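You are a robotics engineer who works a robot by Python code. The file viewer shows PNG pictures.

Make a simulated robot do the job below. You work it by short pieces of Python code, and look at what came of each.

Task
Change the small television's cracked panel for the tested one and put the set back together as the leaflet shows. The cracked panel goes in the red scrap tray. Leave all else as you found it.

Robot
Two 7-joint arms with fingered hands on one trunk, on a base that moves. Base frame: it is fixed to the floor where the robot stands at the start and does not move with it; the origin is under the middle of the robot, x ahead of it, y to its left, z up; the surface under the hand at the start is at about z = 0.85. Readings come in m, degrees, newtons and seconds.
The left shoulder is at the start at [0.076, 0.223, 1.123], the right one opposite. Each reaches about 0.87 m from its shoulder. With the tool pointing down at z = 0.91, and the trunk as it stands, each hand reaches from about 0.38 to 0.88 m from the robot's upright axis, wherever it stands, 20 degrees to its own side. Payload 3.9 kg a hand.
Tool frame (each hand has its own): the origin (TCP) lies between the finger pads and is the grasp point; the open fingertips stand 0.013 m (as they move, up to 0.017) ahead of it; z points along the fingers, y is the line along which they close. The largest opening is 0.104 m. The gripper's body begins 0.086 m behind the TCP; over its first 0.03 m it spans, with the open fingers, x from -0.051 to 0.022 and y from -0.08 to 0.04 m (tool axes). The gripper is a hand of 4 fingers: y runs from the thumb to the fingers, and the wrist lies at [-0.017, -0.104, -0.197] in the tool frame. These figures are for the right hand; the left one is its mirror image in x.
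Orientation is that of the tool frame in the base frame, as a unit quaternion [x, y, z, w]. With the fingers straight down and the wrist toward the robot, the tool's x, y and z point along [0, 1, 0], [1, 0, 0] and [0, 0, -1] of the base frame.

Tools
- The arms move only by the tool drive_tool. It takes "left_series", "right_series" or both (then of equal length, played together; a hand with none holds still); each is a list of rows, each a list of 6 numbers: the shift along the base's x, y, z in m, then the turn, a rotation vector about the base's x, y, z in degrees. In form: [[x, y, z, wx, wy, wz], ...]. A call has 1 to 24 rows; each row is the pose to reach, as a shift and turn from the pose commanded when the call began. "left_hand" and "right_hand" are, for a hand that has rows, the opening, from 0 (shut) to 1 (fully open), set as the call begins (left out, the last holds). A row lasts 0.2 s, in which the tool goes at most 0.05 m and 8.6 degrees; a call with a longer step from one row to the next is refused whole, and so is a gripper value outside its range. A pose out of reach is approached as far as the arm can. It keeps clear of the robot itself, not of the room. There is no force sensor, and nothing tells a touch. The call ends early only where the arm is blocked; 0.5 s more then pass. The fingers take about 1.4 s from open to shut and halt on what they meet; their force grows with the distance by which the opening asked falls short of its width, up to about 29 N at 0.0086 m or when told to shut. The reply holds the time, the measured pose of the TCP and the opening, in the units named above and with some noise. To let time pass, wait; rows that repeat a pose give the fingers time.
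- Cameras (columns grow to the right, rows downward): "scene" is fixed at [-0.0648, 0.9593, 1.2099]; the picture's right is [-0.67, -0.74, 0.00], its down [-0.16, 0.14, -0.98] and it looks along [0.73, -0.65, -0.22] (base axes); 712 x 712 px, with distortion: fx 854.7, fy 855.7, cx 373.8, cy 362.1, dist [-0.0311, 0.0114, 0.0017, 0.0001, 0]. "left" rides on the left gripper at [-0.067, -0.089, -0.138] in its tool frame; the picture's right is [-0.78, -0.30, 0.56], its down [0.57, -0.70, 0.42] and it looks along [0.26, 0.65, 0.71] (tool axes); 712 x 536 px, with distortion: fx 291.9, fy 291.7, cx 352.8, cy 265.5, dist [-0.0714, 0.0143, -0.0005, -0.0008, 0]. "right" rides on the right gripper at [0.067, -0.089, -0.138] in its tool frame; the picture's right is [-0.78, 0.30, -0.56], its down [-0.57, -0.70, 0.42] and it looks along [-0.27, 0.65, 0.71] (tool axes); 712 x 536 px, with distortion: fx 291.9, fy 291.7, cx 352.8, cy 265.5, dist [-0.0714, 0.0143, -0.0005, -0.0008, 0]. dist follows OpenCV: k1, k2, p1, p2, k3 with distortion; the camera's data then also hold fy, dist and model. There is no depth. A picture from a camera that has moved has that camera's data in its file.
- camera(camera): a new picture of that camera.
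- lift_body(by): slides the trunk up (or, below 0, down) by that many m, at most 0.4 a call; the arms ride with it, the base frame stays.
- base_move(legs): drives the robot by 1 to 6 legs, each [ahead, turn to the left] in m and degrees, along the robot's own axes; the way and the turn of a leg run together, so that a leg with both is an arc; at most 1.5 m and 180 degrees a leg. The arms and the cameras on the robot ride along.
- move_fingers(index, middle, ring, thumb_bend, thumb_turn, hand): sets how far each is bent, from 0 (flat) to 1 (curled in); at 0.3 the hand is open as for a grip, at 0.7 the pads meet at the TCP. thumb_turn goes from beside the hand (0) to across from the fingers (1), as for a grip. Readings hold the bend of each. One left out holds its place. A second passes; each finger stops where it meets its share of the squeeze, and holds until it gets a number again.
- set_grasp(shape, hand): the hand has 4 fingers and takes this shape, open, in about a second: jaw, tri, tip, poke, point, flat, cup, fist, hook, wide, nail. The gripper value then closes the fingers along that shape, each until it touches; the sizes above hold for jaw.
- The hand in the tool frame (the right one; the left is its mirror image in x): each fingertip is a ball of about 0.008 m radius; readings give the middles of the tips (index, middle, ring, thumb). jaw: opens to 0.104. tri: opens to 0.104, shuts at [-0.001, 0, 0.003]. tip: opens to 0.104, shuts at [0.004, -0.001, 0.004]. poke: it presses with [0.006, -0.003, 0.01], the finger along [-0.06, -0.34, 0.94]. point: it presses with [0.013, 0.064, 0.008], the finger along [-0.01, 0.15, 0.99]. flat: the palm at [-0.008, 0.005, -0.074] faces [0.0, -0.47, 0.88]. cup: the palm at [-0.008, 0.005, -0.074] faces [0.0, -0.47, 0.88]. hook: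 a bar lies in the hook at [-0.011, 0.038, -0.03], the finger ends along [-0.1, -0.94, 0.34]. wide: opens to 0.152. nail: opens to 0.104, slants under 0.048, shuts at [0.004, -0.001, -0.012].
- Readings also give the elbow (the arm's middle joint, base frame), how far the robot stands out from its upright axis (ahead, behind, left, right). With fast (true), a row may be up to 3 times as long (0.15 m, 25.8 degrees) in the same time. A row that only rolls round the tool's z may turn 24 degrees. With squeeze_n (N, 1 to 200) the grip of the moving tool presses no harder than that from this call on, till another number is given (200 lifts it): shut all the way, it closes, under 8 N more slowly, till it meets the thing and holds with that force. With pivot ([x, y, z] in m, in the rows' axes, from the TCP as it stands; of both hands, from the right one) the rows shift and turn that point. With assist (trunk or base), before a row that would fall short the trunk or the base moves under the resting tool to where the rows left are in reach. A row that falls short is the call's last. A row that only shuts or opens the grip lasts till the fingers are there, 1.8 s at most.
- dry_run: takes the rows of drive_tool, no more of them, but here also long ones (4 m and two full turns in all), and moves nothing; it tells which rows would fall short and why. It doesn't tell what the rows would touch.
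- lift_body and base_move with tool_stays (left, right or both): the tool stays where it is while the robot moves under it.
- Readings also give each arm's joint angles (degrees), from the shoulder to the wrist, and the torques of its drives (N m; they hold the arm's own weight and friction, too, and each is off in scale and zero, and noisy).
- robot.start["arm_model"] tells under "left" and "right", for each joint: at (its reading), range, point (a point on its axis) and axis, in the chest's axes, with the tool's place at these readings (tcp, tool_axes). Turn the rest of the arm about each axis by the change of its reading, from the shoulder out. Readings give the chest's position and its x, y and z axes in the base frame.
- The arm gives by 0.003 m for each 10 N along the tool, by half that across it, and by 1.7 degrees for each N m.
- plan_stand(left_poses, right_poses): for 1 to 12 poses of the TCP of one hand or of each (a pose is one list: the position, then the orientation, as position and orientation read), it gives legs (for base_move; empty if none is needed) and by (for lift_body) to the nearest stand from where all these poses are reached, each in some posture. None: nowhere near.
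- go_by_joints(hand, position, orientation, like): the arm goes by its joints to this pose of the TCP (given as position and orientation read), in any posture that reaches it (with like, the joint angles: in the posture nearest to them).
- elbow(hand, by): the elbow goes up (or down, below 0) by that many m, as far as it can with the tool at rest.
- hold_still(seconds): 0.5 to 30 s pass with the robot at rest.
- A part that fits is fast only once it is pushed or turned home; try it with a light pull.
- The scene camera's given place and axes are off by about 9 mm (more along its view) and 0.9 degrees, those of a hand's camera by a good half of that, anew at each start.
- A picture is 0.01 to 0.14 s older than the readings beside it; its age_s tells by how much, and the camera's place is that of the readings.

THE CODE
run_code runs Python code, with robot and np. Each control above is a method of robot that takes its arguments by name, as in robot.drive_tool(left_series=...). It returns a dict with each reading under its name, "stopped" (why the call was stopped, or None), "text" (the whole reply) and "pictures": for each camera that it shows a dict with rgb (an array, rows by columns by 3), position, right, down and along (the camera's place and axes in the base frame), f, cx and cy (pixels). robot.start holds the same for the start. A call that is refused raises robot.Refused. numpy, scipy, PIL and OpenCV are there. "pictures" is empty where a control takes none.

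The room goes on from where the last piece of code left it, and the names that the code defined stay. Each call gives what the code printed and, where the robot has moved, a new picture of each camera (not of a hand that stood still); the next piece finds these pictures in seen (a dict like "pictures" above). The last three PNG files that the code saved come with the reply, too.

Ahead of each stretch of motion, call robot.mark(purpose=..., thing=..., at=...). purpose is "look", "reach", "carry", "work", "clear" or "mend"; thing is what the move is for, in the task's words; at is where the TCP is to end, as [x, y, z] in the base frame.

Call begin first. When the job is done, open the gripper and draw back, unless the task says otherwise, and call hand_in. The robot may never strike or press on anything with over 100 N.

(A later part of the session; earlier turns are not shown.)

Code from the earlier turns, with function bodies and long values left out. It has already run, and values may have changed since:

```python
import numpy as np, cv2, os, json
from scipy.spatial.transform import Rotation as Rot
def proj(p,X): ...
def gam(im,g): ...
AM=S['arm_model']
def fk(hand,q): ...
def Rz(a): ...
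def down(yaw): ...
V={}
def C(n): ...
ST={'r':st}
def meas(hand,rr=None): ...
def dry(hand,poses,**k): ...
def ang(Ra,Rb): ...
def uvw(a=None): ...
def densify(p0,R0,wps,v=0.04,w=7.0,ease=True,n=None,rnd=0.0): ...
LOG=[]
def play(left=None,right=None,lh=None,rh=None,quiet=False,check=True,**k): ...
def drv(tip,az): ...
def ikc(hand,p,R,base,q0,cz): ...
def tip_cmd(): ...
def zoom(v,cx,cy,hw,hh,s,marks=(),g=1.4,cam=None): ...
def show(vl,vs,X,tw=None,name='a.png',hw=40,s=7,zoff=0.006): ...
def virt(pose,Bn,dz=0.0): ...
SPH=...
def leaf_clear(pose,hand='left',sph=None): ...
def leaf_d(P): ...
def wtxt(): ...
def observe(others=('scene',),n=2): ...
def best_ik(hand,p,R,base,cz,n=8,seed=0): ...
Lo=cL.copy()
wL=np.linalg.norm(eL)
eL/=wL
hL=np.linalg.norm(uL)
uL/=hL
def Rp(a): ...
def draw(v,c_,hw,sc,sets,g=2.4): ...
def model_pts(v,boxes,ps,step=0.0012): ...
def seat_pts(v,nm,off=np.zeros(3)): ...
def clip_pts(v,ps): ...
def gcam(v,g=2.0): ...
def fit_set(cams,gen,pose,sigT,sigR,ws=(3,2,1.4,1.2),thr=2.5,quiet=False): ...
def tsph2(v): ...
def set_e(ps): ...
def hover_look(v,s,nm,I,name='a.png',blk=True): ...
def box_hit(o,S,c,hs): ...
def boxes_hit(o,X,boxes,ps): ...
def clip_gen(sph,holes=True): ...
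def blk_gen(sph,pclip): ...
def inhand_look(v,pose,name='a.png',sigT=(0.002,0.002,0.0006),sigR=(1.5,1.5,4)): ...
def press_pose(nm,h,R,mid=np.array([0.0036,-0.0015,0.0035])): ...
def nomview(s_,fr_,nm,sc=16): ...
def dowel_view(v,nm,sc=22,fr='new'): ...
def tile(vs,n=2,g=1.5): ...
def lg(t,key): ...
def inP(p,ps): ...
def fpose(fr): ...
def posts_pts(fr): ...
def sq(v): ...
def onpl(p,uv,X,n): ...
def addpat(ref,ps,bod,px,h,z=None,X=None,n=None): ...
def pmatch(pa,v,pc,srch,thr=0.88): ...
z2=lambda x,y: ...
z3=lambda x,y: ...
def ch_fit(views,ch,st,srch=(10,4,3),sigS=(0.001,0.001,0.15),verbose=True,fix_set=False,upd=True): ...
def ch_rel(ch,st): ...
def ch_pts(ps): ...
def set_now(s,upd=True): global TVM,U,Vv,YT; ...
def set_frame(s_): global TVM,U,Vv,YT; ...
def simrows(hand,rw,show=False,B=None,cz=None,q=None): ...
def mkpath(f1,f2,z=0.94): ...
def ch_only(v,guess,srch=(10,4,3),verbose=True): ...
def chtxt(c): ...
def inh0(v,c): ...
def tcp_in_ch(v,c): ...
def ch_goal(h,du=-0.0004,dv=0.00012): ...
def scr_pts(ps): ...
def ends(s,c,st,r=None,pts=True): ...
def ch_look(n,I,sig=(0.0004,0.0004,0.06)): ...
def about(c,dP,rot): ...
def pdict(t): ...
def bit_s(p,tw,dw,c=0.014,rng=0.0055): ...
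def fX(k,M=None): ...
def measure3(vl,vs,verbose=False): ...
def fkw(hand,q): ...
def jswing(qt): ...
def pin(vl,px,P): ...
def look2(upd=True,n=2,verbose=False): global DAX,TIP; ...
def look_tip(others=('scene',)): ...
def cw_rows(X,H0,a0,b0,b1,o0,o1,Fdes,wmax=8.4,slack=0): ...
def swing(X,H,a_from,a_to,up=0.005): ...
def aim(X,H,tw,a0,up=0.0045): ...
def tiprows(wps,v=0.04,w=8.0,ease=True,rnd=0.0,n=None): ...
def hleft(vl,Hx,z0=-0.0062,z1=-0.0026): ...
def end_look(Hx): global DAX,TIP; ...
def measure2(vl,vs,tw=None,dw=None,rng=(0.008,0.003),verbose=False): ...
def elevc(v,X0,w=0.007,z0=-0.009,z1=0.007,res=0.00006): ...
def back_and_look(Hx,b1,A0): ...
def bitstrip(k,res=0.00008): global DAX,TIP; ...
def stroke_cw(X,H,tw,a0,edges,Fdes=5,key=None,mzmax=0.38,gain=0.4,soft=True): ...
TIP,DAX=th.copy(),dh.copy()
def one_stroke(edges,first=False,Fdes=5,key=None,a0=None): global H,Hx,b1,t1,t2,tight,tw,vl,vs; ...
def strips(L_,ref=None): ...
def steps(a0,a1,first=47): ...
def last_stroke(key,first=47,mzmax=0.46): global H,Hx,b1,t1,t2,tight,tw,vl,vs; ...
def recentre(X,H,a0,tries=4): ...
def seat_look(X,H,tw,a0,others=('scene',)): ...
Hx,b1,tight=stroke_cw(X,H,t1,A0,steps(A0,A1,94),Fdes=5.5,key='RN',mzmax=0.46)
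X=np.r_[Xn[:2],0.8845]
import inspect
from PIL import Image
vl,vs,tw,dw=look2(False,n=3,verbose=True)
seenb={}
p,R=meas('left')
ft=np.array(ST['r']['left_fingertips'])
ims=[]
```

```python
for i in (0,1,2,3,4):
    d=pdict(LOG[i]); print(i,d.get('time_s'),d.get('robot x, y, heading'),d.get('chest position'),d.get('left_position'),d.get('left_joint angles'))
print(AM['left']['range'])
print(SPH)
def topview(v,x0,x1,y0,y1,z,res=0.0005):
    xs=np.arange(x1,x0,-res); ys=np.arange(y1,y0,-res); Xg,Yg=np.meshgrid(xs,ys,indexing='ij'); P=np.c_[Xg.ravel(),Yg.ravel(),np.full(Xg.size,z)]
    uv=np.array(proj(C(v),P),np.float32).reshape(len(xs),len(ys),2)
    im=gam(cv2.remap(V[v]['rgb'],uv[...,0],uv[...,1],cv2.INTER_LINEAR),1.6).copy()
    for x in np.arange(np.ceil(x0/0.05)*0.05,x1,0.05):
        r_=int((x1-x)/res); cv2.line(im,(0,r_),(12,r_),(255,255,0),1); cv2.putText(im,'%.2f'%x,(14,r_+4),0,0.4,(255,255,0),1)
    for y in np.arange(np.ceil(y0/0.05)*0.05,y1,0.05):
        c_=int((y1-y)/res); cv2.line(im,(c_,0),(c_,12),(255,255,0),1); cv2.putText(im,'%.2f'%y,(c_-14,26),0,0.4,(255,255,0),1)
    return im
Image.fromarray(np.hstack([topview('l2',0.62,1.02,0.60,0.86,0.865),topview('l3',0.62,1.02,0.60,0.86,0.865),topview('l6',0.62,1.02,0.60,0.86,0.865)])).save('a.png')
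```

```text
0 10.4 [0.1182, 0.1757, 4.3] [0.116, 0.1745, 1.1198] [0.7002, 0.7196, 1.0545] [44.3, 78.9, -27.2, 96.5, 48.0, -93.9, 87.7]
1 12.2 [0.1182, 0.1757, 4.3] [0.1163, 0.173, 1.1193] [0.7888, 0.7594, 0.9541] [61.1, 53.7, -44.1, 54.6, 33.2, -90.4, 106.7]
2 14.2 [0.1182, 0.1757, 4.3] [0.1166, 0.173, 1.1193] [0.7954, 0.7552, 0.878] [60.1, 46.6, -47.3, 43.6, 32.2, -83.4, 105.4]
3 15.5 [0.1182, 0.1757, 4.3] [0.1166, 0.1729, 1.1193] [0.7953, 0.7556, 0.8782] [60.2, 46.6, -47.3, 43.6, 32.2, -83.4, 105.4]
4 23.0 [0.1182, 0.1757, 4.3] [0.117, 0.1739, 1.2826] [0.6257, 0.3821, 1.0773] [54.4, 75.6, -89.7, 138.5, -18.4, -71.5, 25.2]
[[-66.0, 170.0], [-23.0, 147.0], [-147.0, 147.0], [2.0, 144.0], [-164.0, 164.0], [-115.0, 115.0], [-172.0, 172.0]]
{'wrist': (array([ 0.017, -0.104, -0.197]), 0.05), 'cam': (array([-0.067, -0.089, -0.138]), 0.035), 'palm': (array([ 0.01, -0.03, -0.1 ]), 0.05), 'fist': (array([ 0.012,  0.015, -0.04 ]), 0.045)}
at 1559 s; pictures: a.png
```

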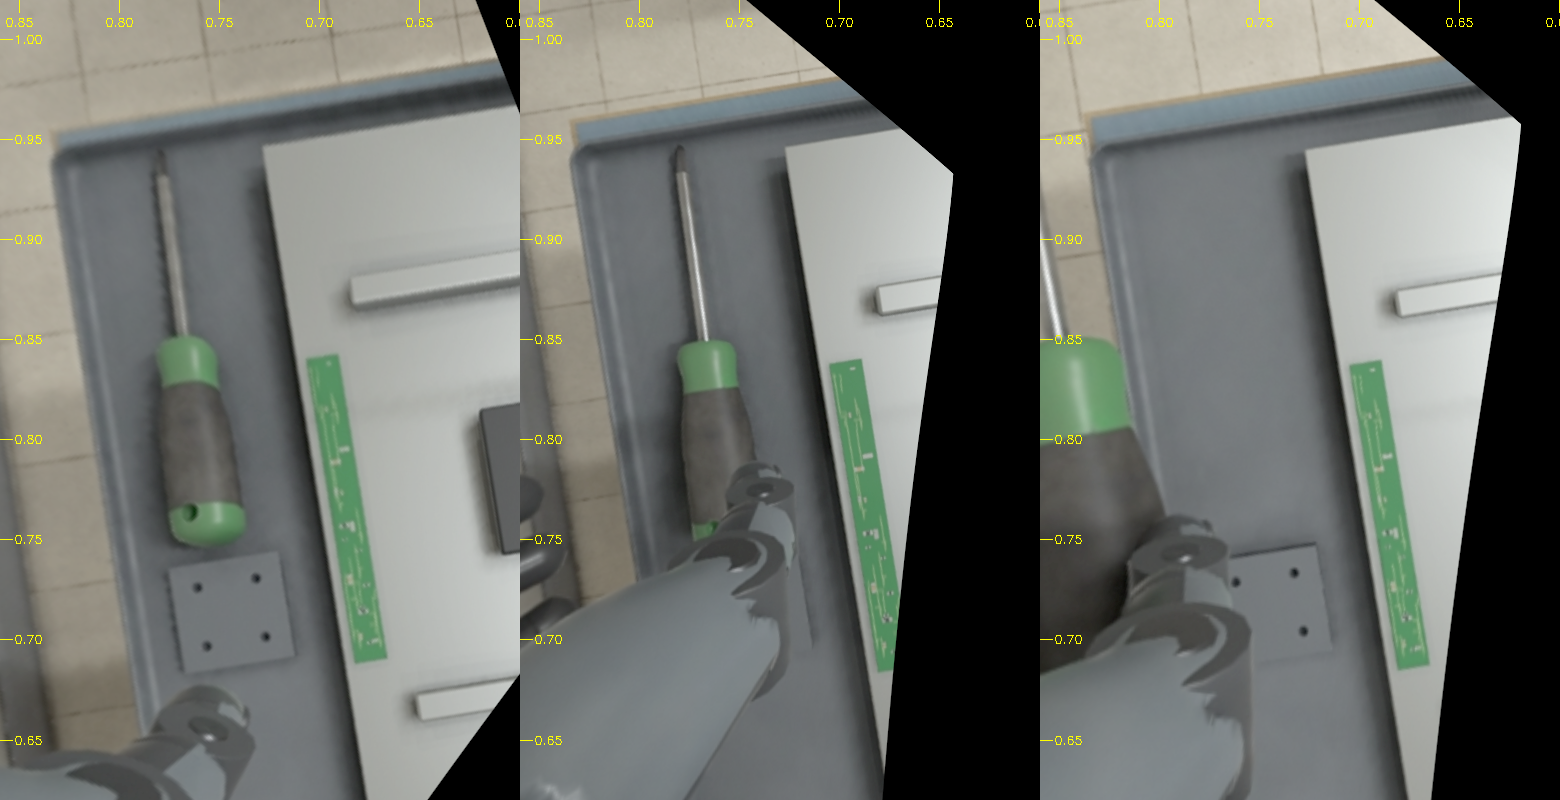

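```python
def Rlay(beta,phi,a=8.3):
    """hand down, pitched nose-down by beta, the finger side lower by phi; the driver's heading is a"""
    u,v=uvw(a); R=Rot.from_rotvec(np.radians(beta)*v).as_matrix()@Rot.from_rotvec(np.radians(-phi)*u).as_matrix()@down(90+a)
    d=R@DAX; return Rz(a-np.degrees(np.arctan2(d[1],d[0])))@R
u8,v8=uvw(8.3)
PL=np.array([0.7997,0.7587,0.870])-0.006*u8-0.002*v8
R_=Rlay(12,8); print(np.round(R_,2), R_@TIP, R_@DAX)
B0=ST['r']['robot x, y, heading']
for beta,phi in((12,10),(12,0),(6,10),(6,0),(0,0)):
  for h in(-43.1,-25,-10,4.3):
    print(beta,phi,h,[(cz,best_ik('left',PL,Rlay(beta,phi),[B0[0],B0[1],h],cz,n=4)) for cz in(1.27,1.15)])
```

```text
[[-0.97 -0.11 -0.19]
 [-0.08  0.98 -0.16]
 [ 0.21 -0.14 -0.97]] [0.15985064 0.03101836 0.02099968] [ 0.94036955  0.13718508 -0.31126414]
12 10 -43.1 [(1.27, None), (1.15, None)]
12 10 -25 [(1.27, None), (1.15, None)]
12 10 -10 [(1.27, None), (1.15, None)]
12 10 4.3 [(1.27, None), (1.15, None)]
12 0 -43.1 [(1.27, None), (1.15, (39, [-18, 93, -21, 46, 81, -76, 90]))]
12 0 -25 [(1.27, None), (1.15, (12, [57, 51, 97, 15, -99, -75, 66]))]
12 0 -10 [(1.27, None), (1.15, None)]
12 0 4.3 [(1.27, None), (1.15, None)]
6 10 -43.1 [(1.27, None), (1.15, (8, [-8, 88, -13, 11, -96, 75, -121]))]
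6 10 -25 [(1.27, None), (1.15, (13, [57, 54, 96, 16, -86, -76, 63]))]
6 10 -10 [(1.27, None), (1.15, None)]
6 10 4.3 [(1.27, None), (1.15, None)]
6 0 -43.1 [(1.27, (34, [-1, 82, -48, 37, 84, -60, 98])), (1.15, (25, [-40, 98, -8, 56, 88, -67, 99]))]
6 0 -25 [(1.27, (29, [33, 67, -56, 31, 61, -69, 97])), (1.15, (29, [57, 43, 95, 32, -92, -71, 60]))]
6 0 -10 [(1.27, None), (1.15, (5, [84, 58, -142, 40, 113, -65, 97]))]
6 0 4.3 [(1.27, None), (1.15, None)]
0 0 -43.1 [(1.27, (49, [-1, 92, -65, 51, 94, -47, 110])), (1.15, (35, [-21, 112, -50, 65, 107, -49, 106]))]
0 0 -25 [(1.27, (20, [45, 41, 94, 22, -85, -59, 75])), (1.15, (40, [58, 37, 95, 42, -88, -66, 57]))]
0 0 -10 [(1.27, (18, [57, 49, -95, 21, 79, -62, 101])), (1.15, (27, [57, 30, 54, 30, -59, -77, 70]))]
0 0 4.3 [(1.27, None), (1.15, None)]
at 1559 s; pictures: none, as the robot has not moved
```

```python
qg=[33,67,-56,31,61,-69,97]
for h in(-43.1,-35,-28,-22,-15):
    out=[]
    for cz in(1.274,1.22,1.17):
        e,q=ikc('left',PL,Rlay(6,2),[B0[0],B0[1],h],np.array(qg,float),cz); out.append((round(e,2),np.round(q).astype(int).tolist()))
    print(h,out)
def fkB(q,B,cz):
    a,b,el=fk('left',q); return Rz(B[2])@a+[B[0],B[1],cz],Rz(B[2])@b
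h=-28; Bn=[B0[0],B0[1],h]; cz=1.274
t0=tip_cmd(); top=drv(np.r_[t0[:2],0.955],-66)
e,qa=ikc('left',top[0],top[1],B0,np.array(ST['r']['left_joint angles']),cz)
e,qb=ikc('left',PL+[0,0,0.07],Rlay(6,2),Bn,np.array(qg,float),cz); print(np.round(qa),np.round(qb),e)
for s in np.linspace(0,1,13):
    q=qa+(qb-qa)*s; p,R=fkB(q,Bn,cz); print(round(s,2),np.round(p,3),'tip',np.round(p+R@TIP,3),'z',np.round(R[:,2],2),'d',np.round(R@DAX,2),'leaf %.3f'%leaf_clear((p,R)))
```

```text
-43.1 [(np.float64(0.0), [6, 81, -60, 31, 94, -58, 93]), (np.float64(0.0), [0, 94, -60, 47, 99, -58, 97]), (np.float64(0.0), [4, 103, -68, 54, 106, -58, 96])]
-35 [(np.float64(0.0), [17, 78, -57, 34, 78, -63, 97]), (np.float64(0.0), [11, 89, -53, 49, 81, -67, 100]), (np.float64(0.0), [1, 95, -39, 55, 80, -71, 99])]
-28 [(np.float64(0.0), [29, 69, -55, 29, 66, -68, 95]), (np.float64(0.0), [22, 80, -46, 46, 65, -74, 99]), (np.float64(0.0), [16, 84, -34, 52, 62, -81, 97])]
-22 [(np.float64(0.15), [47, 61, -92, 21, 89, -63, 93]), (np.float64(0.0), [35, 72, -52, 41, 59, -77, 97]), (np.float64(0.0), [32, 78, -46, 49, 58, -83, 97])]
-15 [(np.float64(0.84), [54, 55, -99, 21, 88, -63, 96]), (np.float64(0.0), [49, 60, -62, 28, 57, -76, 93]), (np.float64(0.0), [46, 67, -50, 40, 51, -84, 93])]
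[  94.   79. -124.   77. -139.  -60.  148.] [ 20.  82. -42.  49.  64. -77.  98.] 0.0004781733919363696
0.0 [0.832 0.122 1.103] tip [0.789 0.178 0.955] z [ 0.63 -0.77 -0.1 ] d [ 0. -0. -1.] leaf 0.071
0.08 [0.867 0.115 1.153] tip [0.811 0.121 0.999] z [ 0.75 -0.66  0.06] d [-0.03 -0.27 -0.96] leaf 0.075
0.17 [0.91  0.134 1.201] tip [0.85  0.089 1.055] z [ 0.86 -0.48  0.18] d [ 0.   -0.51 -0.86] leaf 0.073
0.25 [0.956 0.181 1.24 ] tip [0.904 0.089 1.113] z [ 0.95 -0.23  0.22] d [ 0.1 -0.7 -0.7] leaf 0.064
0.33 [0.996 0.251 1.263] tip [0.963 0.123 1.166] z [0.98 0.04 0.2 ] d [ 0.24 -0.81 -0.53] leaf 0.048
0.42 [1.025 0.34  1.268] tip [1.021 0.189 1.204] z [0.95 0.3  0.09] d [ 0.41 -0.84 -0.36] leaf 0.027
0.5 [1.037 0.438 1.252] tip [1.067 0.279 1.223] z [ 0.85  0.53 -0.07] d [ 0.59 -0.78 -0.21] leaf 0.006
0.58 [1.028 0.536 1.217] tip [1.095 0.386 1.219] z [ 0.68  0.67 -0.28] d [ 0.75 -0.66 -0.1 ] leaf -0.002
0.67 [1.    0.623 1.167] tip [1.101 0.496 1.193] z [ 0.48  0.72 -0.5 ] d [ 0.87 -0.48 -0.05] leaf -0.006
0.75 [0.956 0.692 1.108] tip [1.084 0.599 1.15 ] z [ 0.27  0.66 -0.7 ] d [ 0.95 -0.29 -0.05] leaf 0.036
0.83 [0.901 0.737 1.046] tip [1.048 0.683 1.094] z [ 0.09  0.49 -0.87] d [ 0.99 -0.11 -0.08] leaf 0.097
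0.92 [0.845 0.758 0.988] tip [1.001 0.744 1.035] z [-0.05  0.25 -0.97] d [ 0.99  0.03 -0.14] leaf 0.149
1.0 [0.794 0.756 0.94 ] tip [0.952 0.779 0.979] z [-0.1  -0.04 -0.99] d [ 0.97  0.14 -0.2 ] leaf 0.200
at 1559 s; pictures: none, as the robot has not moved
```

```python
from scipy.interpolate import CubicSpline
def carry_path(h,cz,beta=6,phi=2,zend=0.06,N=26,mid=((0.76,0.36,1.115),(0.775,0.62,1.06))):
    Bn=[B0[0],B0[1],h]; t0=tip_cmd(); top=drv(np.r_[t0[:2],0.945],-62)
    e,qa=ikc('left',top[0],top[1],B0,np.array(ST['r']['left_joint angles']),1.274)
    e,qb=ikc('left',PL+[0,0,zend],Rlay(beta,phi),Bn,np.array(qg,float),cz)
    Rr=Rz(h-B0[2]); c=np.array([B0[0],B0[1],0]); pa=Rr@(top[0]-c)+c; Ra=Rr@top[1]; pb=PL+[0,0,zend]; Rb=Rlay(beta,phi)
    cs=CubicSpline([0,0.36,0.7,1],[pa,mid[0],mid[1],pb],bc_type='natural')
    ea=Rot.from_matrix(Ra@fkB(qa,Bn,cz)[1].T).as_rotvec(); eb=Rot.from_matrix(Rb@fkB(qb,Bn,cz)[1].T).as_rotvec()
    w_=np.ones(N); w_[0]=0.5; w_[-1]=0.4; w_[-2]=0.8; ss=np.cumsum(w_)/w_.sum()
    rw=[(cs(s),Rot.from_rotvec(ea*(1-s)+eb*s).as_matrix()@fkB(qa+(qb-qa)*s,Bn,cz)[1]) for s in ss]
    return top,(pa,Ra),rw,qa,Bn
for h,cz in((-43.1,1.274),(-33,1.274),(-28,1.24),(-22,1.22)):
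    top,st,rw,qa,Bn=carry_path(h,cz)
    print(h,cz,simrows('left',rw,B=Bn,cz=cz,q=qa),'leaf %.3f'%min(leaf_clear(x) for x in rw),'tipleaf %.3f'%min(leaf_d(p+R@TIP) for p,R in rw),'tipz %.3f'%min((p+R@TIP)[2] for p,R in rw),
      'step %.3f %.1f'%(max(np.linalg.norm(a[0]-b[0]) for a,b in zip(rw[:-1],rw[1:])),max(ang(a[1],b[1]) for a,b in zip(rw[:-1],rw[1:]))))
    simrows('left',rw[1::3],show=True,B=Bn,cz=cz,q=qa)
```

```text
-43.1 1.274 (np.float64(0.0), 11, 15, [23, 96, -94, 48, 112, -53, 95]) leaf 0.093 tipleaf 0.048 tipz 0.946 step 0.051 10.3
[0.79  0.016 1.099] [  86   94 -122   90 -126  -58  137] 0.0
[0.774 0.164 1.11 ] [  74  114 -126  106 -105  -71  127] 0.0
[0.763 0.302 1.115] [  64  126 -132  116  -85  -83  128] 0.0
[0.76  0.421 1.112] [  58  134 -134  124  -62  -86  133] 0.0
[0.764 0.521 1.098] [  57  138 -130  127  -32  -80  134] 0.0
[0.773 0.602 1.07 ] [  66  137 -129  120    1  -75  127] 0.0
[0.781 0.666 1.027] [  69  128 -127  104   35  -69  123] 0.0
[0.789 0.72  0.973] [  62  113 -127   79   75  -55  116] 0.0
[0.794 0.756 0.93 ] [  41   93 -123   45  125  -50   91] 0.001
-33 1.274 (np.float64(0.0), 10, 12, [32, 91, -82, 51, 90, -63, 101]) leaf 0.083 tipleaf 0.055 tipz 0.945 step 0.035 9.5
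[0.814 0.113 1.099] [  86   89 -122   87 -125  -60  137] 0.0
[0.786 0.212 1.11 ] [  71  101 -121   99 -102  -75  124] 0.0
[0.765 0.313 1.115] [  59  106 -121  109  -80  -93  122] 0.0
[0.758 0.415 1.112] [  52  110 -121  117  -57 -104  129] 0.0
[0.762 0.513 1.098] [  51  115 -119  122  -30 -101  138] 0.0
[0.772 0.6   1.07 ] [  54  118 -114  119   -1  -90  141] 0.0
[0.782 0.668 1.027] [  56  115 -110  106   30  -77  136] 0.0
[0.789 0.722 0.973] [  53  106 -106   83   64  -64  123] 0.0
[0.794 0.756 0.93 ] [ 43  91 -99  51  97 -60 101] 0.0
-28 1.24 (np.float64(0.0), 4, 11, [37, 91, -74, 54, 81, -71, 101]) leaf 0.080 tipleaf 0.058 tipz 0.945 step 0.033 9.4
[0.819 0.162 1.099] [  92   91 -124   88 -127  -58  140] 0.0
[0.788 0.237 1.11 ] [  77   99 -122   98 -103  -74  124] 0.0
[0.766 0.319 1.115] [  64  102 -119  107  -81  -94  119] 0.0
[0.757 0.411 1.112] [  55  103 -116  114  -58 -108  124] 0.0
[0.762 0.509 1.098] [  52  108 -111  119  -30 -110  135] 0.0
[0.772 0.599 1.07 ] [  54  111 -107  118   -1 -100  141] 0.0
[0.782 0.67  1.027] [  56  111 -102  106   29  -86  137] 0.0
[0.789 0.722 0.973] [ 55 104 -98  84  60 -73 123] 0.0
[0.794 0.756 0.93 ] [ 49  91 -93  54  88 -67 102] 0.0
-22 1.22 (np.float64(0.0), 3, 11, [36, 81, -53, 51, 64, -82, 98]) leaf 0.083 tipleaf 0.057 tipz 0.944 step 0.034 9.4
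[0.82  0.221 1.099] [  97   90 -126   88 -127  -57  141] 0.001
[0.789 0.266 1.11 ] [  82   96 -122   98 -101  -72  122] 0.0
[0.766 0.325 1.115] [  67   95 -117  106  -80  -92  113] 0.0
[0.757 0.407 1.112] [  55   95 -108  111  -60 -108  116] 0.0
[0.762 0.504 1.098] [  38   97  -87  114  -34 -113  125] 0.0
[0.772 0.598 1.07 ] [  37  101  -81  113   -3 -107  134] 0.0
[0.782 0.671 1.027] [ 40 102 -76 103  26 -95 132] 0.0
[0.789 0.723 0.973] [ 41  96 -71  82  53 -83 120] 0.0
[0.794 0.756 0.93 ] [ 43  84 -67  52  71 -78 100] 0.0
at 1559 s; pictures: none, as the robot has not moved
```

```python
from scipy.optimize import least_squares
def opt_path(h,czend,beta=6,phi=2,zend=0.03,cz=1.274):
    Bn=[B0[0],B0[1],h]; t0=tip_cmd(); top=drv(np.r_[t0[:2],0.95],-60)
    e,qa=ikc('left',top[0],top[1],B0,np.array(ST['r']['left_joint angles']),cz)
    pb=PL+[0,0,zend+cz-czend]; e,qb=ikc('left',pb,Rlay(beta,phi),Bn,np.array([46,67,-50,40,51,-84,93.]),cz)
    ss=np.linspace(0,1,17)
    Q=lambda c,s: qa+(qb-qa)*s+s*(1-s)*(c[:7]+c[7:]*(2*s-1))
    def f(c):
        qs=[Q(c,s) for s in ss]; ps=[fkB(q,Bn,cz) for q in qs]; r=[]
        for q,(p,R) in zip(qs,ps):
            r+=[max(0,0.065-leaf_clear((p,R)))*60,max(0,0.055-leaf_d(p+R@TIP))*60,max(0,0.945-(p+R@TIP)[2])*60,max(0,q[1]-92)*0.1,max(0,abs(q[5])-95)*0.1,max(0,30-q[3])*0.1]
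        for a,b in zip(ps[:-1],ps[1:]): r+=list((a[0]-b[0])*8)+[ang(a[1],b[1])*0.03]
        return np.r_[r,c*0.002]
    s_=least_squares(f,np.zeros(14),max_nfev=40); c=s_.x
    return Bn,top,qa,qb,(lambda s:Q(c,s)),e
OP={}
for h,cze in((-15,1.17),(-22,1.2)):
    Bn,top,qa,qb,Qs,e=opt_path(h,cze); OP[h]=(Bn,top,qa,qb,Qs); print('h',h,e)
    ps=[fkB(Qs(s),Bn,1.274) for s in np.linspace(0,1,13)]
    for s,(p,R) in zip(np.linspace(0,1,13),ps): print(np.round(Qs(s)).astype(int),np.round(p,3),'tip',np.round(p+R@TIP,3),'z',np.round(R[:,2],2),'d',np.round(R@DAX,2),'leaf %.3f'%leaf_clear((p,R)))
    print('turn',sum(ang(a[1],b[1]) for a,b in zip(ps[:-1],ps[1:])))
```

```text
h -15 0.00011548022486441164
[  94   81 -125   80 -135  -54  144] [0.83  0.29  1.098] tip [0.771 0.329 0.95 ] z [ 0.84 -0.53 -0.1 ] d [ 0. -0. -1.] leaf 0.099
[  86   86 -120   84 -116  -55  141] [0.838 0.322 1.111] tip [0.76  0.301 0.968] z [ 0.94 -0.34 -0.07] d [-0.07 -0.3  -0.95] leaf 0.104
[  78   90 -114   87  -97  -56  138] [0.853 0.359 1.133] tip [0.777 0.284 1.009] z [ 0.99 -0.14 -0.07] d [-0.04 -0.56 -0.83] leaf 0.095
[  71   92 -107   90  -78  -59  135] [0.871 0.403 1.156] tip [0.811 0.284 1.061] z [ 0.99  0.06 -0.11] d [ 0.07 -0.75 -0.66] leaf 0.082
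[  65   92 -101   92  -60  -61  131] [0.888 0.45  1.173] tip [0.854 0.302 1.111] z [ 0.95  0.24 -0.18] d [ 0.23 -0.85 -0.47] leaf 0.070
[ 60  92 -93  93 -42 -65 128] [0.9   0.499 1.18 ] tip [0.898 0.337 1.153] z [ 0.88  0.38 -0.28] d [ 0.4  -0.87 -0.29] leaf 0.074
[ 56  90 -86  92 -26 -68 124] [0.906 0.546 1.175] tip [0.939 0.385 1.181] z [ 0.77  0.49 -0.41] d [ 0.57 -0.81 -0.14] leaf 0.091
[ 53  88 -79  90 -10 -72 120] [0.906 0.589 1.16 ] tip [0.972 0.442 1.193] z [ 0.63  0.55 -0.55] d [ 0.72 -0.69 -0.04] leaf 0.089
[ 50  85 -72  86   5 -75 116] [0.9   0.628 1.137] tip [0.996 0.506 1.188] z [ 0.48  0.54 -0.69] d [ 0.84 -0.54  0.02] leaf 0.070
[ 48  81 -65  80  19 -79 111] [0.887 0.663 1.108] tip [1.009 0.573 1.169] z [ 0.31  0.48 -0.82] d [ 0.93 -0.36  0.02] leaf 0.065
[ 47  77 -59  71  31 -82 105] [0.866 0.695 1.075] tip [1.008 0.641 1.137] z [ 0.14  0.35 -0.93] d [ 0.98 -0.18 -0.02] leaf 0.087
[ 46  73 -53  59  42 -85 100] [0.837 0.726 1.04 ] tip [0.991 0.71  1.094] z [-0.    0.17 -0.99] d [ 0.99 -0.01 -0.1 ] leaf 0.135
[ 46  69 -48  44  51 -88  93] [0.794 0.756 1.004] tip [0.952 0.779 1.043] z [-0.1  -0.04 -0.99] d [ 0.97  0.14 -0.2 ] leaf 0.203
turn 214.64289090853615
h -22 2.5242052644719875e-05
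[  94   81 -125   80 -135  -54  144] [0.839 0.202 1.098] tip [0.785 0.248 0.95 ] z [ 0.77 -0.62 -0.1 ] d [ 0. -0. -1.] leaf 0.083
[  84   84 -120   83 -115  -57  135] [0.845 0.225 1.101] tip [0.776 0.219 0.952] z [ 0.89 -0.46 -0.02] d [-0.04 -0.26 -0.96] leaf 0.098
[  74   87 -112   87  -95  -60  128] [0.861 0.258 1.121] tip [0.791 0.197 0.985] z [ 0.97 -0.24  0.02] d [-0.01 -0.51 -0.86] leaf 0.097
[  65   89 -103   91  -76  -65  123] [0.881 0.305 1.146] tip [0.825 0.196 1.037] z [ 1.    0.01 -0.  ] d [ 0.1  -0.71 -0.7 ] leaf 0.084
[ 56  91 -92  95 -58 -70 119] [0.896 0.361 1.168] tip [0.867 0.218 1.093] z [ 0.97  0.24 -0.08] d [ 0.26 -0.82 -0.52] leaf 0.072
[ 48  92 -82  98 -40 -74 117] [0.904 0.421 1.18 ] tip [0.908 0.261 1.142] z [ 0.88  0.42 -0.21] d [ 0.43 -0.84 -0.33] leaf 0.066
[ 42  93 -71 100 -24 -79 115] [0.904 0.477 1.181] tip [0.942 0.318 1.178] z [ 0.76  0.54 -0.37] d [ 0.6  -0.78 -0.18] leaf 0.065
[ 36  93 -61  99  -8 -82 114] [0.897 0.529 1.17 ] tip [0.969 0.384 1.197] z [ 0.61  0.59 -0.54] d [ 0.74 -0.67 -0.07] leaf 0.082
[ 32  92 -53  97   8 -85 112] [0.887 0.576 1.149] tip [0.988 0.455 1.196] z [ 0.44  0.56 -0.7 ] d [ 0.86 -0.51 -0.02] leaf 0.086
[ 30  90 -46  91  22 -87 110] [0.872 0.62  1.118] tip [0.999 0.532 1.174] z [ 0.26  0.48 -0.84] d [ 0.94 -0.34 -0.02] leaf 0.064
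[ 29  87 -43  81  35 -87 107] [0.853 0.663 1.076] tip [0.999 0.613 1.133] z [ 0.1   0.33 -0.94] d [ 0.98 -0.17 -0.06] leaf 0.070
[ 30  83 -42  68  48 -86 103] [0.828 0.707 1.026] tip [0.985 0.695 1.075] z [-0.03  0.14 -0.99] d [ 0.99 -0.01 -0.14] leaf 0.121
[ 33  78 -46  49  59 -83  97] [0.794 0.756 0.974] tip [0.952 0.779 1.013] z [-0.1  -0.04 -0.99] d [ 0.97  0.14 -0.2 ] leaf 0.202
turn 218.58079807277377
at 1559 s; pictures: none, as the robot has not moved
```

```python
print(np.round(Lo,3),np.round(Lo+eL*wL,3),np.round(Lo+uL*hL,3),np.round(Lo+eL*wL+uL*hL,3))
def opt_path2(h,czend,beta=5,phi=2,zend=0.03,cz=1.274):
    Bn=[B0[0],B0[1],h]; t0=tip_cmd(); top=drv(np.r_[t0[:2],0.95],-60)
    e,qa=ikc('left',top[0],top[1],B0,np.array(ST['r']['left_joint angles']),cz)
    pb=PL+[0,0,zend+cz-czend]; e,qb=ikc('left',pb,Rlay(beta,phi),Bn,np.array([46,67,-50,40,51,-84,93.]),cz)
    ss=np.linspace(0,1,17)
    Q=lambda c,s: qa+(qb-qa)*s+s*(1-s)*(c[:7]+c[7:]*(2*s-1))
    def f(c):
        qs=[Q(c,s) for s in ss]; ps=[fkB(q,Bn,cz) for q in qs]; r=[]
        for q,(p,R) in zip(qs,ps):
            r+=[max(0,0.09-leaf_clear((p,R)))*60,max(0,0.09-leaf_d(p+R@TIP))*60,max(0,0.945-(p+R@TIP)[2])*60,max(0,q[1]-96)*0.1,max(0,abs(q[5])-98)*0.1,max(0,30-q[3])*0.1,max(0,p[2]-1.11)*20,max(0,p[0]-0.85)*20]
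        for a,b in zip(ps[:-1],ps[1:]): r+=list((a[0]-b[0])*8)+[ang(a[1],b[1])*0.03]
        return np.r_[r,c*0.002]
    s_=least_squares(f,np.zeros(14),max_nfev=40); c=s_.x
    return Bn,top,qa,qb,(lambda s:Q(c,s)),e
for h,cze in((-12,1.15),):
    Bn,top,qa,qb,Qs,e=opt_path2(h,cze); OP[h]=(Bn,top,qa,qb,Qs); print('h',h,e)
    ps=[fkB(Qs(s),Bn,1.274) for s in np.linspace(0,1,13)]
    for s,(p,R) in zip(np.linspace(0,1,13),ps): print(np.round(Qs(s)).astype(int),np.round(p,3),'tip',np.round(p+R@TIP,3),'z',np.round(R[:,2],2),'d',np.round(R@DAX,2),'leaf %.3f %.3f'%(leaf_clear((p,R)),leaf_d(p+R@TIP)))
    print('turn',sum(ang(a[1],b[1]) for a,b in zip(ps[:-1],ps[1:])))
    print(dry('left',[top]+[virt(fkB(Qs(s),Bn,1.274),Bn) for s in np.linspace(0,1,23)[1:]]))
    print('sweep',[ (hh,round(leaf_clear(fkB(qa,[B0[0],B0[1],hh],1.274)),3)) for hh in np.arange(-43,-5,4)])
```

```text
[0.812 0.427 0.854] [0.881 0.013 0.853] [0.944 0.448 1.129] [1.013 0.034 1.128]
h -12 0.00020283155108630048
[  94   81 -125   80 -135  -54  144] [0.823 0.327 1.098] tip [0.762 0.363 0.95 ] z [ 0.87 -0.48 -0.1 ] d [ 0. -0. -1.] leaf 0.109 0.096
[  82   87 -119   82 -120  -60  141] [0.812 0.374 1.092] tip [0.738 0.356 0.946] z [ 0.94 -0.34 -0.05] d [-0.04 -0.28 -0.96] leaf 0.111 0.116
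[  70   91 -113   86 -104  -66  139] [0.802 0.42  1.098] tip [0.731 0.349 0.968] z [ 0.99 -0.16 -0.03] d [-0.01 -0.54 -0.84] leaf 0.115 0.133
[  60   94 -107   91  -88  -71  138] [0.796 0.465 1.106] tip [0.739 0.35  1.004] z [ 1.    0.03 -0.05] d [ 0.09 -0.73 -0.67] leaf 0.124 0.142
[  52   96 -100   96  -72  -76  137] [0.791 0.51  1.111] tip [0.759 0.364 1.044] z [ 0.97  0.22 -0.12] d [ 0.24 -0.85 -0.48] leaf 0.139 0.140
[ 44  96 -93 101 -55 -79 137] [0.786 0.552 1.108] tip [0.785 0.391 1.078] z [ 0.9   0.38 -0.22] d [ 0.41 -0.87 -0.29] leaf 0.158 0.127
[ 39  96 -86 104 -39 -83 136] [0.782 0.591 1.096] tip [0.815 0.43  1.099] z [ 0.79  0.51 -0.35] d [ 0.58 -0.8  -0.13] leaf 0.177 0.104
[ 35  94 -79 105 -23 -85 135] [0.778 0.625 1.08 ] tip [0.845 0.478 1.108] z [ 0.65  0.59 -0.48] d [ 0.74 -0.68 -0.03] leaf 0.163 0.087
[ 33  91 -72 103  -7 -87 131] [0.778 0.657 1.063] tip [0.876 0.533 1.108] z [ 0.49  0.62 -0.61] d [ 0.86 -0.51  0.02] leaf 0.142 0.102
[ 34  87 -66  96   8 -88 126] [0.782 0.687 1.05 ] tip [0.907 0.595 1.104] z [ 0.31  0.6  -0.74] d [ 0.95 -0.31  0.02] leaf 0.122 0.151
[ 37  81 -60  85  22 -89 118] [0.791 0.717 1.041] tip [0.935 0.663 1.099] z [ 0.14  0.5  -0.86] d [ 0.99 -0.11 -0.02] leaf 0.121 0.217
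[ 43  75 -54  68  36 -90 107] [0.798 0.744 1.035] tip [0.952 0.73  1.088] z [-0.01  0.29 -0.96] d [ 0.99  0.05 -0.09] leaf 0.152 0.285
[ 51  67 -49  44  49 -89  92] [0.794 0.756 1.024] tip [0.951 0.779 1.066] z [-0.08 -0.04 -1.  ] d [ 0.97  0.14 -0.19] leaf 0.205 0.336
turn 215.0571243998364
every row is in reach
left fingertips at the last pose, as now bent (base frame): [[1.006, 0.317, 1.077], [0.986, 0.32, 1.079], [0.97, 0.329, 1.087], [0.999, 0.311, 1.05]]
sweep [(np.int64(-43), np.float64(0.099)), (np.int64(-39), np.float64(0.09)), (np.int64(-35), np.float64(0.083)), (np.int64(-31), np.float64(0.08)), (np.int64(-27), np.float64(0.08)), (np.int64(-23), np.float64(0.082)), (np.int64(-19), np.float64(0.088)), (np.int64(-15), np.float64(0.099)), (np.int64(-11), np.float64(0.11)), (np.int64(-7), np.float64(0.115))]
at 1559 s; pictures: scene
```

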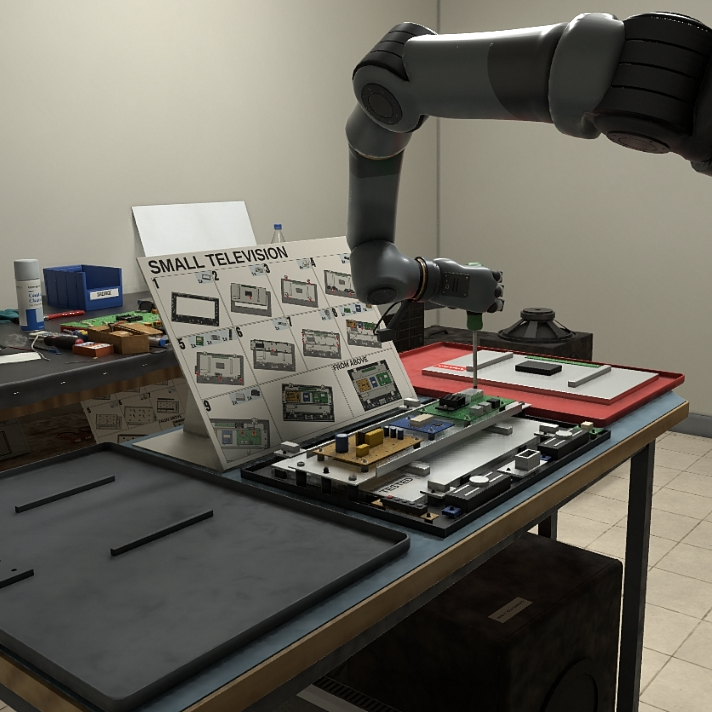

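```python
Bn,top,qa,qb,Qs=OP[-12]
robot.mark(purpose='carry',thing='screwdriver',at=[float(x) for x in np.round(PL,3)])
t0=tip_cmd()
r0=drv(t0+[0,0,0.0015],b1+3); r1=drv(t0+[0,0,0.006],b1+4); r2=drv(t0+[0,0,0.016],b1+5)
rw=[r0,r1,r2]+densify(r2[0],r2[1],[top],v=0.022,w=4,ease=False)
print(len(rw),simrows('left',rw))
play(rw)
vl,vs=observe(n=3); print(vl,wtxt()); show(vl,vs,X,None,zoff=0.002,hw=30,s=9)
```

```text
6 (np.float64(0.0), 24, 3, [92, 82, -121, 81, -138, -53, 146])
left p [ 0.8015 -0.0572  1.0959] err mm [ 0.6  1.5 -2.1] deg [ 1.29 -0.18 -0.53] w 0.0125 q [96.3, 80.1, -127.6, 78.9, -135.5, -54.9, 145.5] tq [14.85, 2.81, 7.11, -3.65, 0.85, -0.71, 0.12]
t 1560.2 stopped None chest [0.1159, 0.1726, 1.2736]
l452 F [ 0.1 -1.1 -1.2] Mz 0.10
at 1560 s; pictures: scene, left, a.png
```

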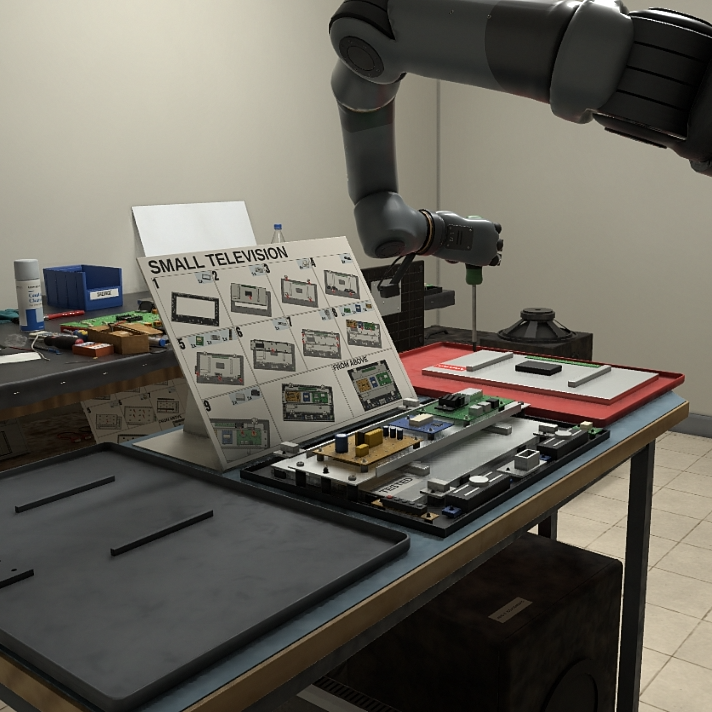

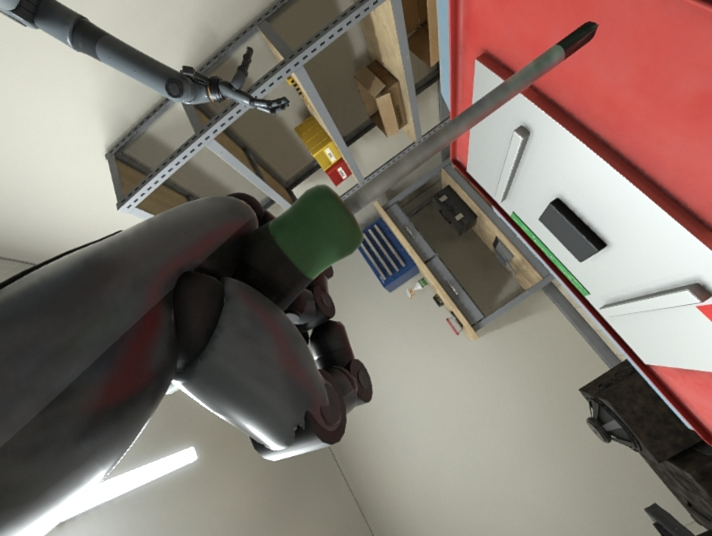

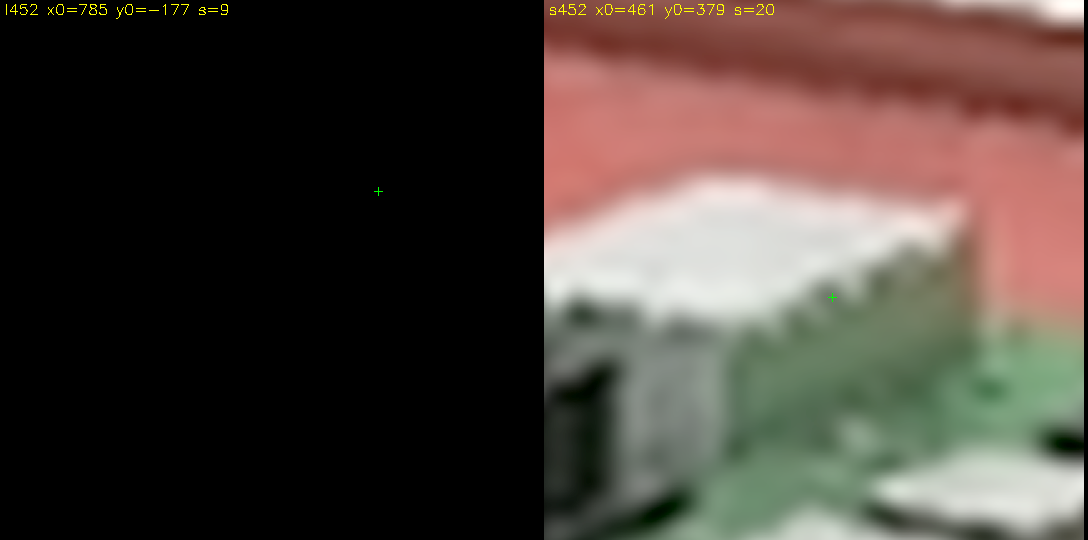

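```python
ims=[]
cam=C('l451'); th=np.linspace(0,2*np.pi,24)
mk=[(proj(cam,X+[0.0052*np.cos(t),0.0052*np.sin(t),-0.0045]),(255,0,0)) for t in th]
c=proj(cam,X); a=zoom('l451',c[0],c[1]+10,45,35,8,[],g=1.2)
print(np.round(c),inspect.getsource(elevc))
# best views of the leaflet
cen=Lo+eL*wL/2+uL*hL/2; nrm=np.cross(eL,uL); nrm*=np.sign(-nrm[0]); sc=[]
for k in V:
    try:
        cm=C(k); cs_=np.array([Lo,Lo+eL*wL,Lo+uL*hL,Lo+eL*wL+uL*hL]); 
        if ((cs_-cm['position'])@cm['along']).min()<0.05: continue
        uv=np.array(proj(cm,cs_)); hh,ww=V[k]['rgb'].shape[:2]
        if uv.min()<-30 or uv[:,0].max()>ww+30 or uv[:,1].max()>hh+30: continue
        sc.append((cv2.contourArea(uv[[0,1,3,2]].astype(np.float32)),k))
    except Exception as e: pass
sc.sort(reverse=True); print(sc[:12])
def leafview(k,res=0.0003):
    aa=np.arange(0,wL,res); bb=np.arange(hL,0,-res); Bg,Ag=np.meshgrid(bb,aa,indexing='ij'); P=Lo+Ag.reshape(-1,1)*eL+Bg.reshape(-1,1)*uL
    uv=np.array(proj(C(k),P),np.float32).reshape(len(bb),len(aa),2); return gam(cv2.remap(V[k]['rgb'],uv[...,0],uv[...,1],cv2.INTER_CUBIC),1.2)
Image.fromarray(a).save('a.png'); Image.fromarray(leafview(sc[0][1])).save('b.png'); Image.fromarray(leafview('s452')).save('c.png')
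```

```text
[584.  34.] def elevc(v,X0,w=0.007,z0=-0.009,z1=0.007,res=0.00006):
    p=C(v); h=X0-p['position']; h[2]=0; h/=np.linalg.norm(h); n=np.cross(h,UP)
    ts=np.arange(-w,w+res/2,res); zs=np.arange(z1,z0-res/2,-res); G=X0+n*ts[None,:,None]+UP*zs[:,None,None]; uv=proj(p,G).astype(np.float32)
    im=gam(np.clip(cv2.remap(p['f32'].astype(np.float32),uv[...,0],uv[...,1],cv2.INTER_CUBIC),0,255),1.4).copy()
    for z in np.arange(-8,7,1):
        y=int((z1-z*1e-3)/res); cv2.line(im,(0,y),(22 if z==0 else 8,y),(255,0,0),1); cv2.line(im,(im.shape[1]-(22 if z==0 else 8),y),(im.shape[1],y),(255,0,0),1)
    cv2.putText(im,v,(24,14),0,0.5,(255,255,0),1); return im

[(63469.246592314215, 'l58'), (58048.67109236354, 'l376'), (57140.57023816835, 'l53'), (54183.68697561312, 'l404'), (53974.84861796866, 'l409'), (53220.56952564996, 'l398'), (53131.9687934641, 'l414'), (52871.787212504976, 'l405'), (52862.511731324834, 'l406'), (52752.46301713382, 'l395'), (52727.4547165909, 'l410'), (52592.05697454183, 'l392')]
at 1560 s; pictures: a.png, b.png, c.png
```

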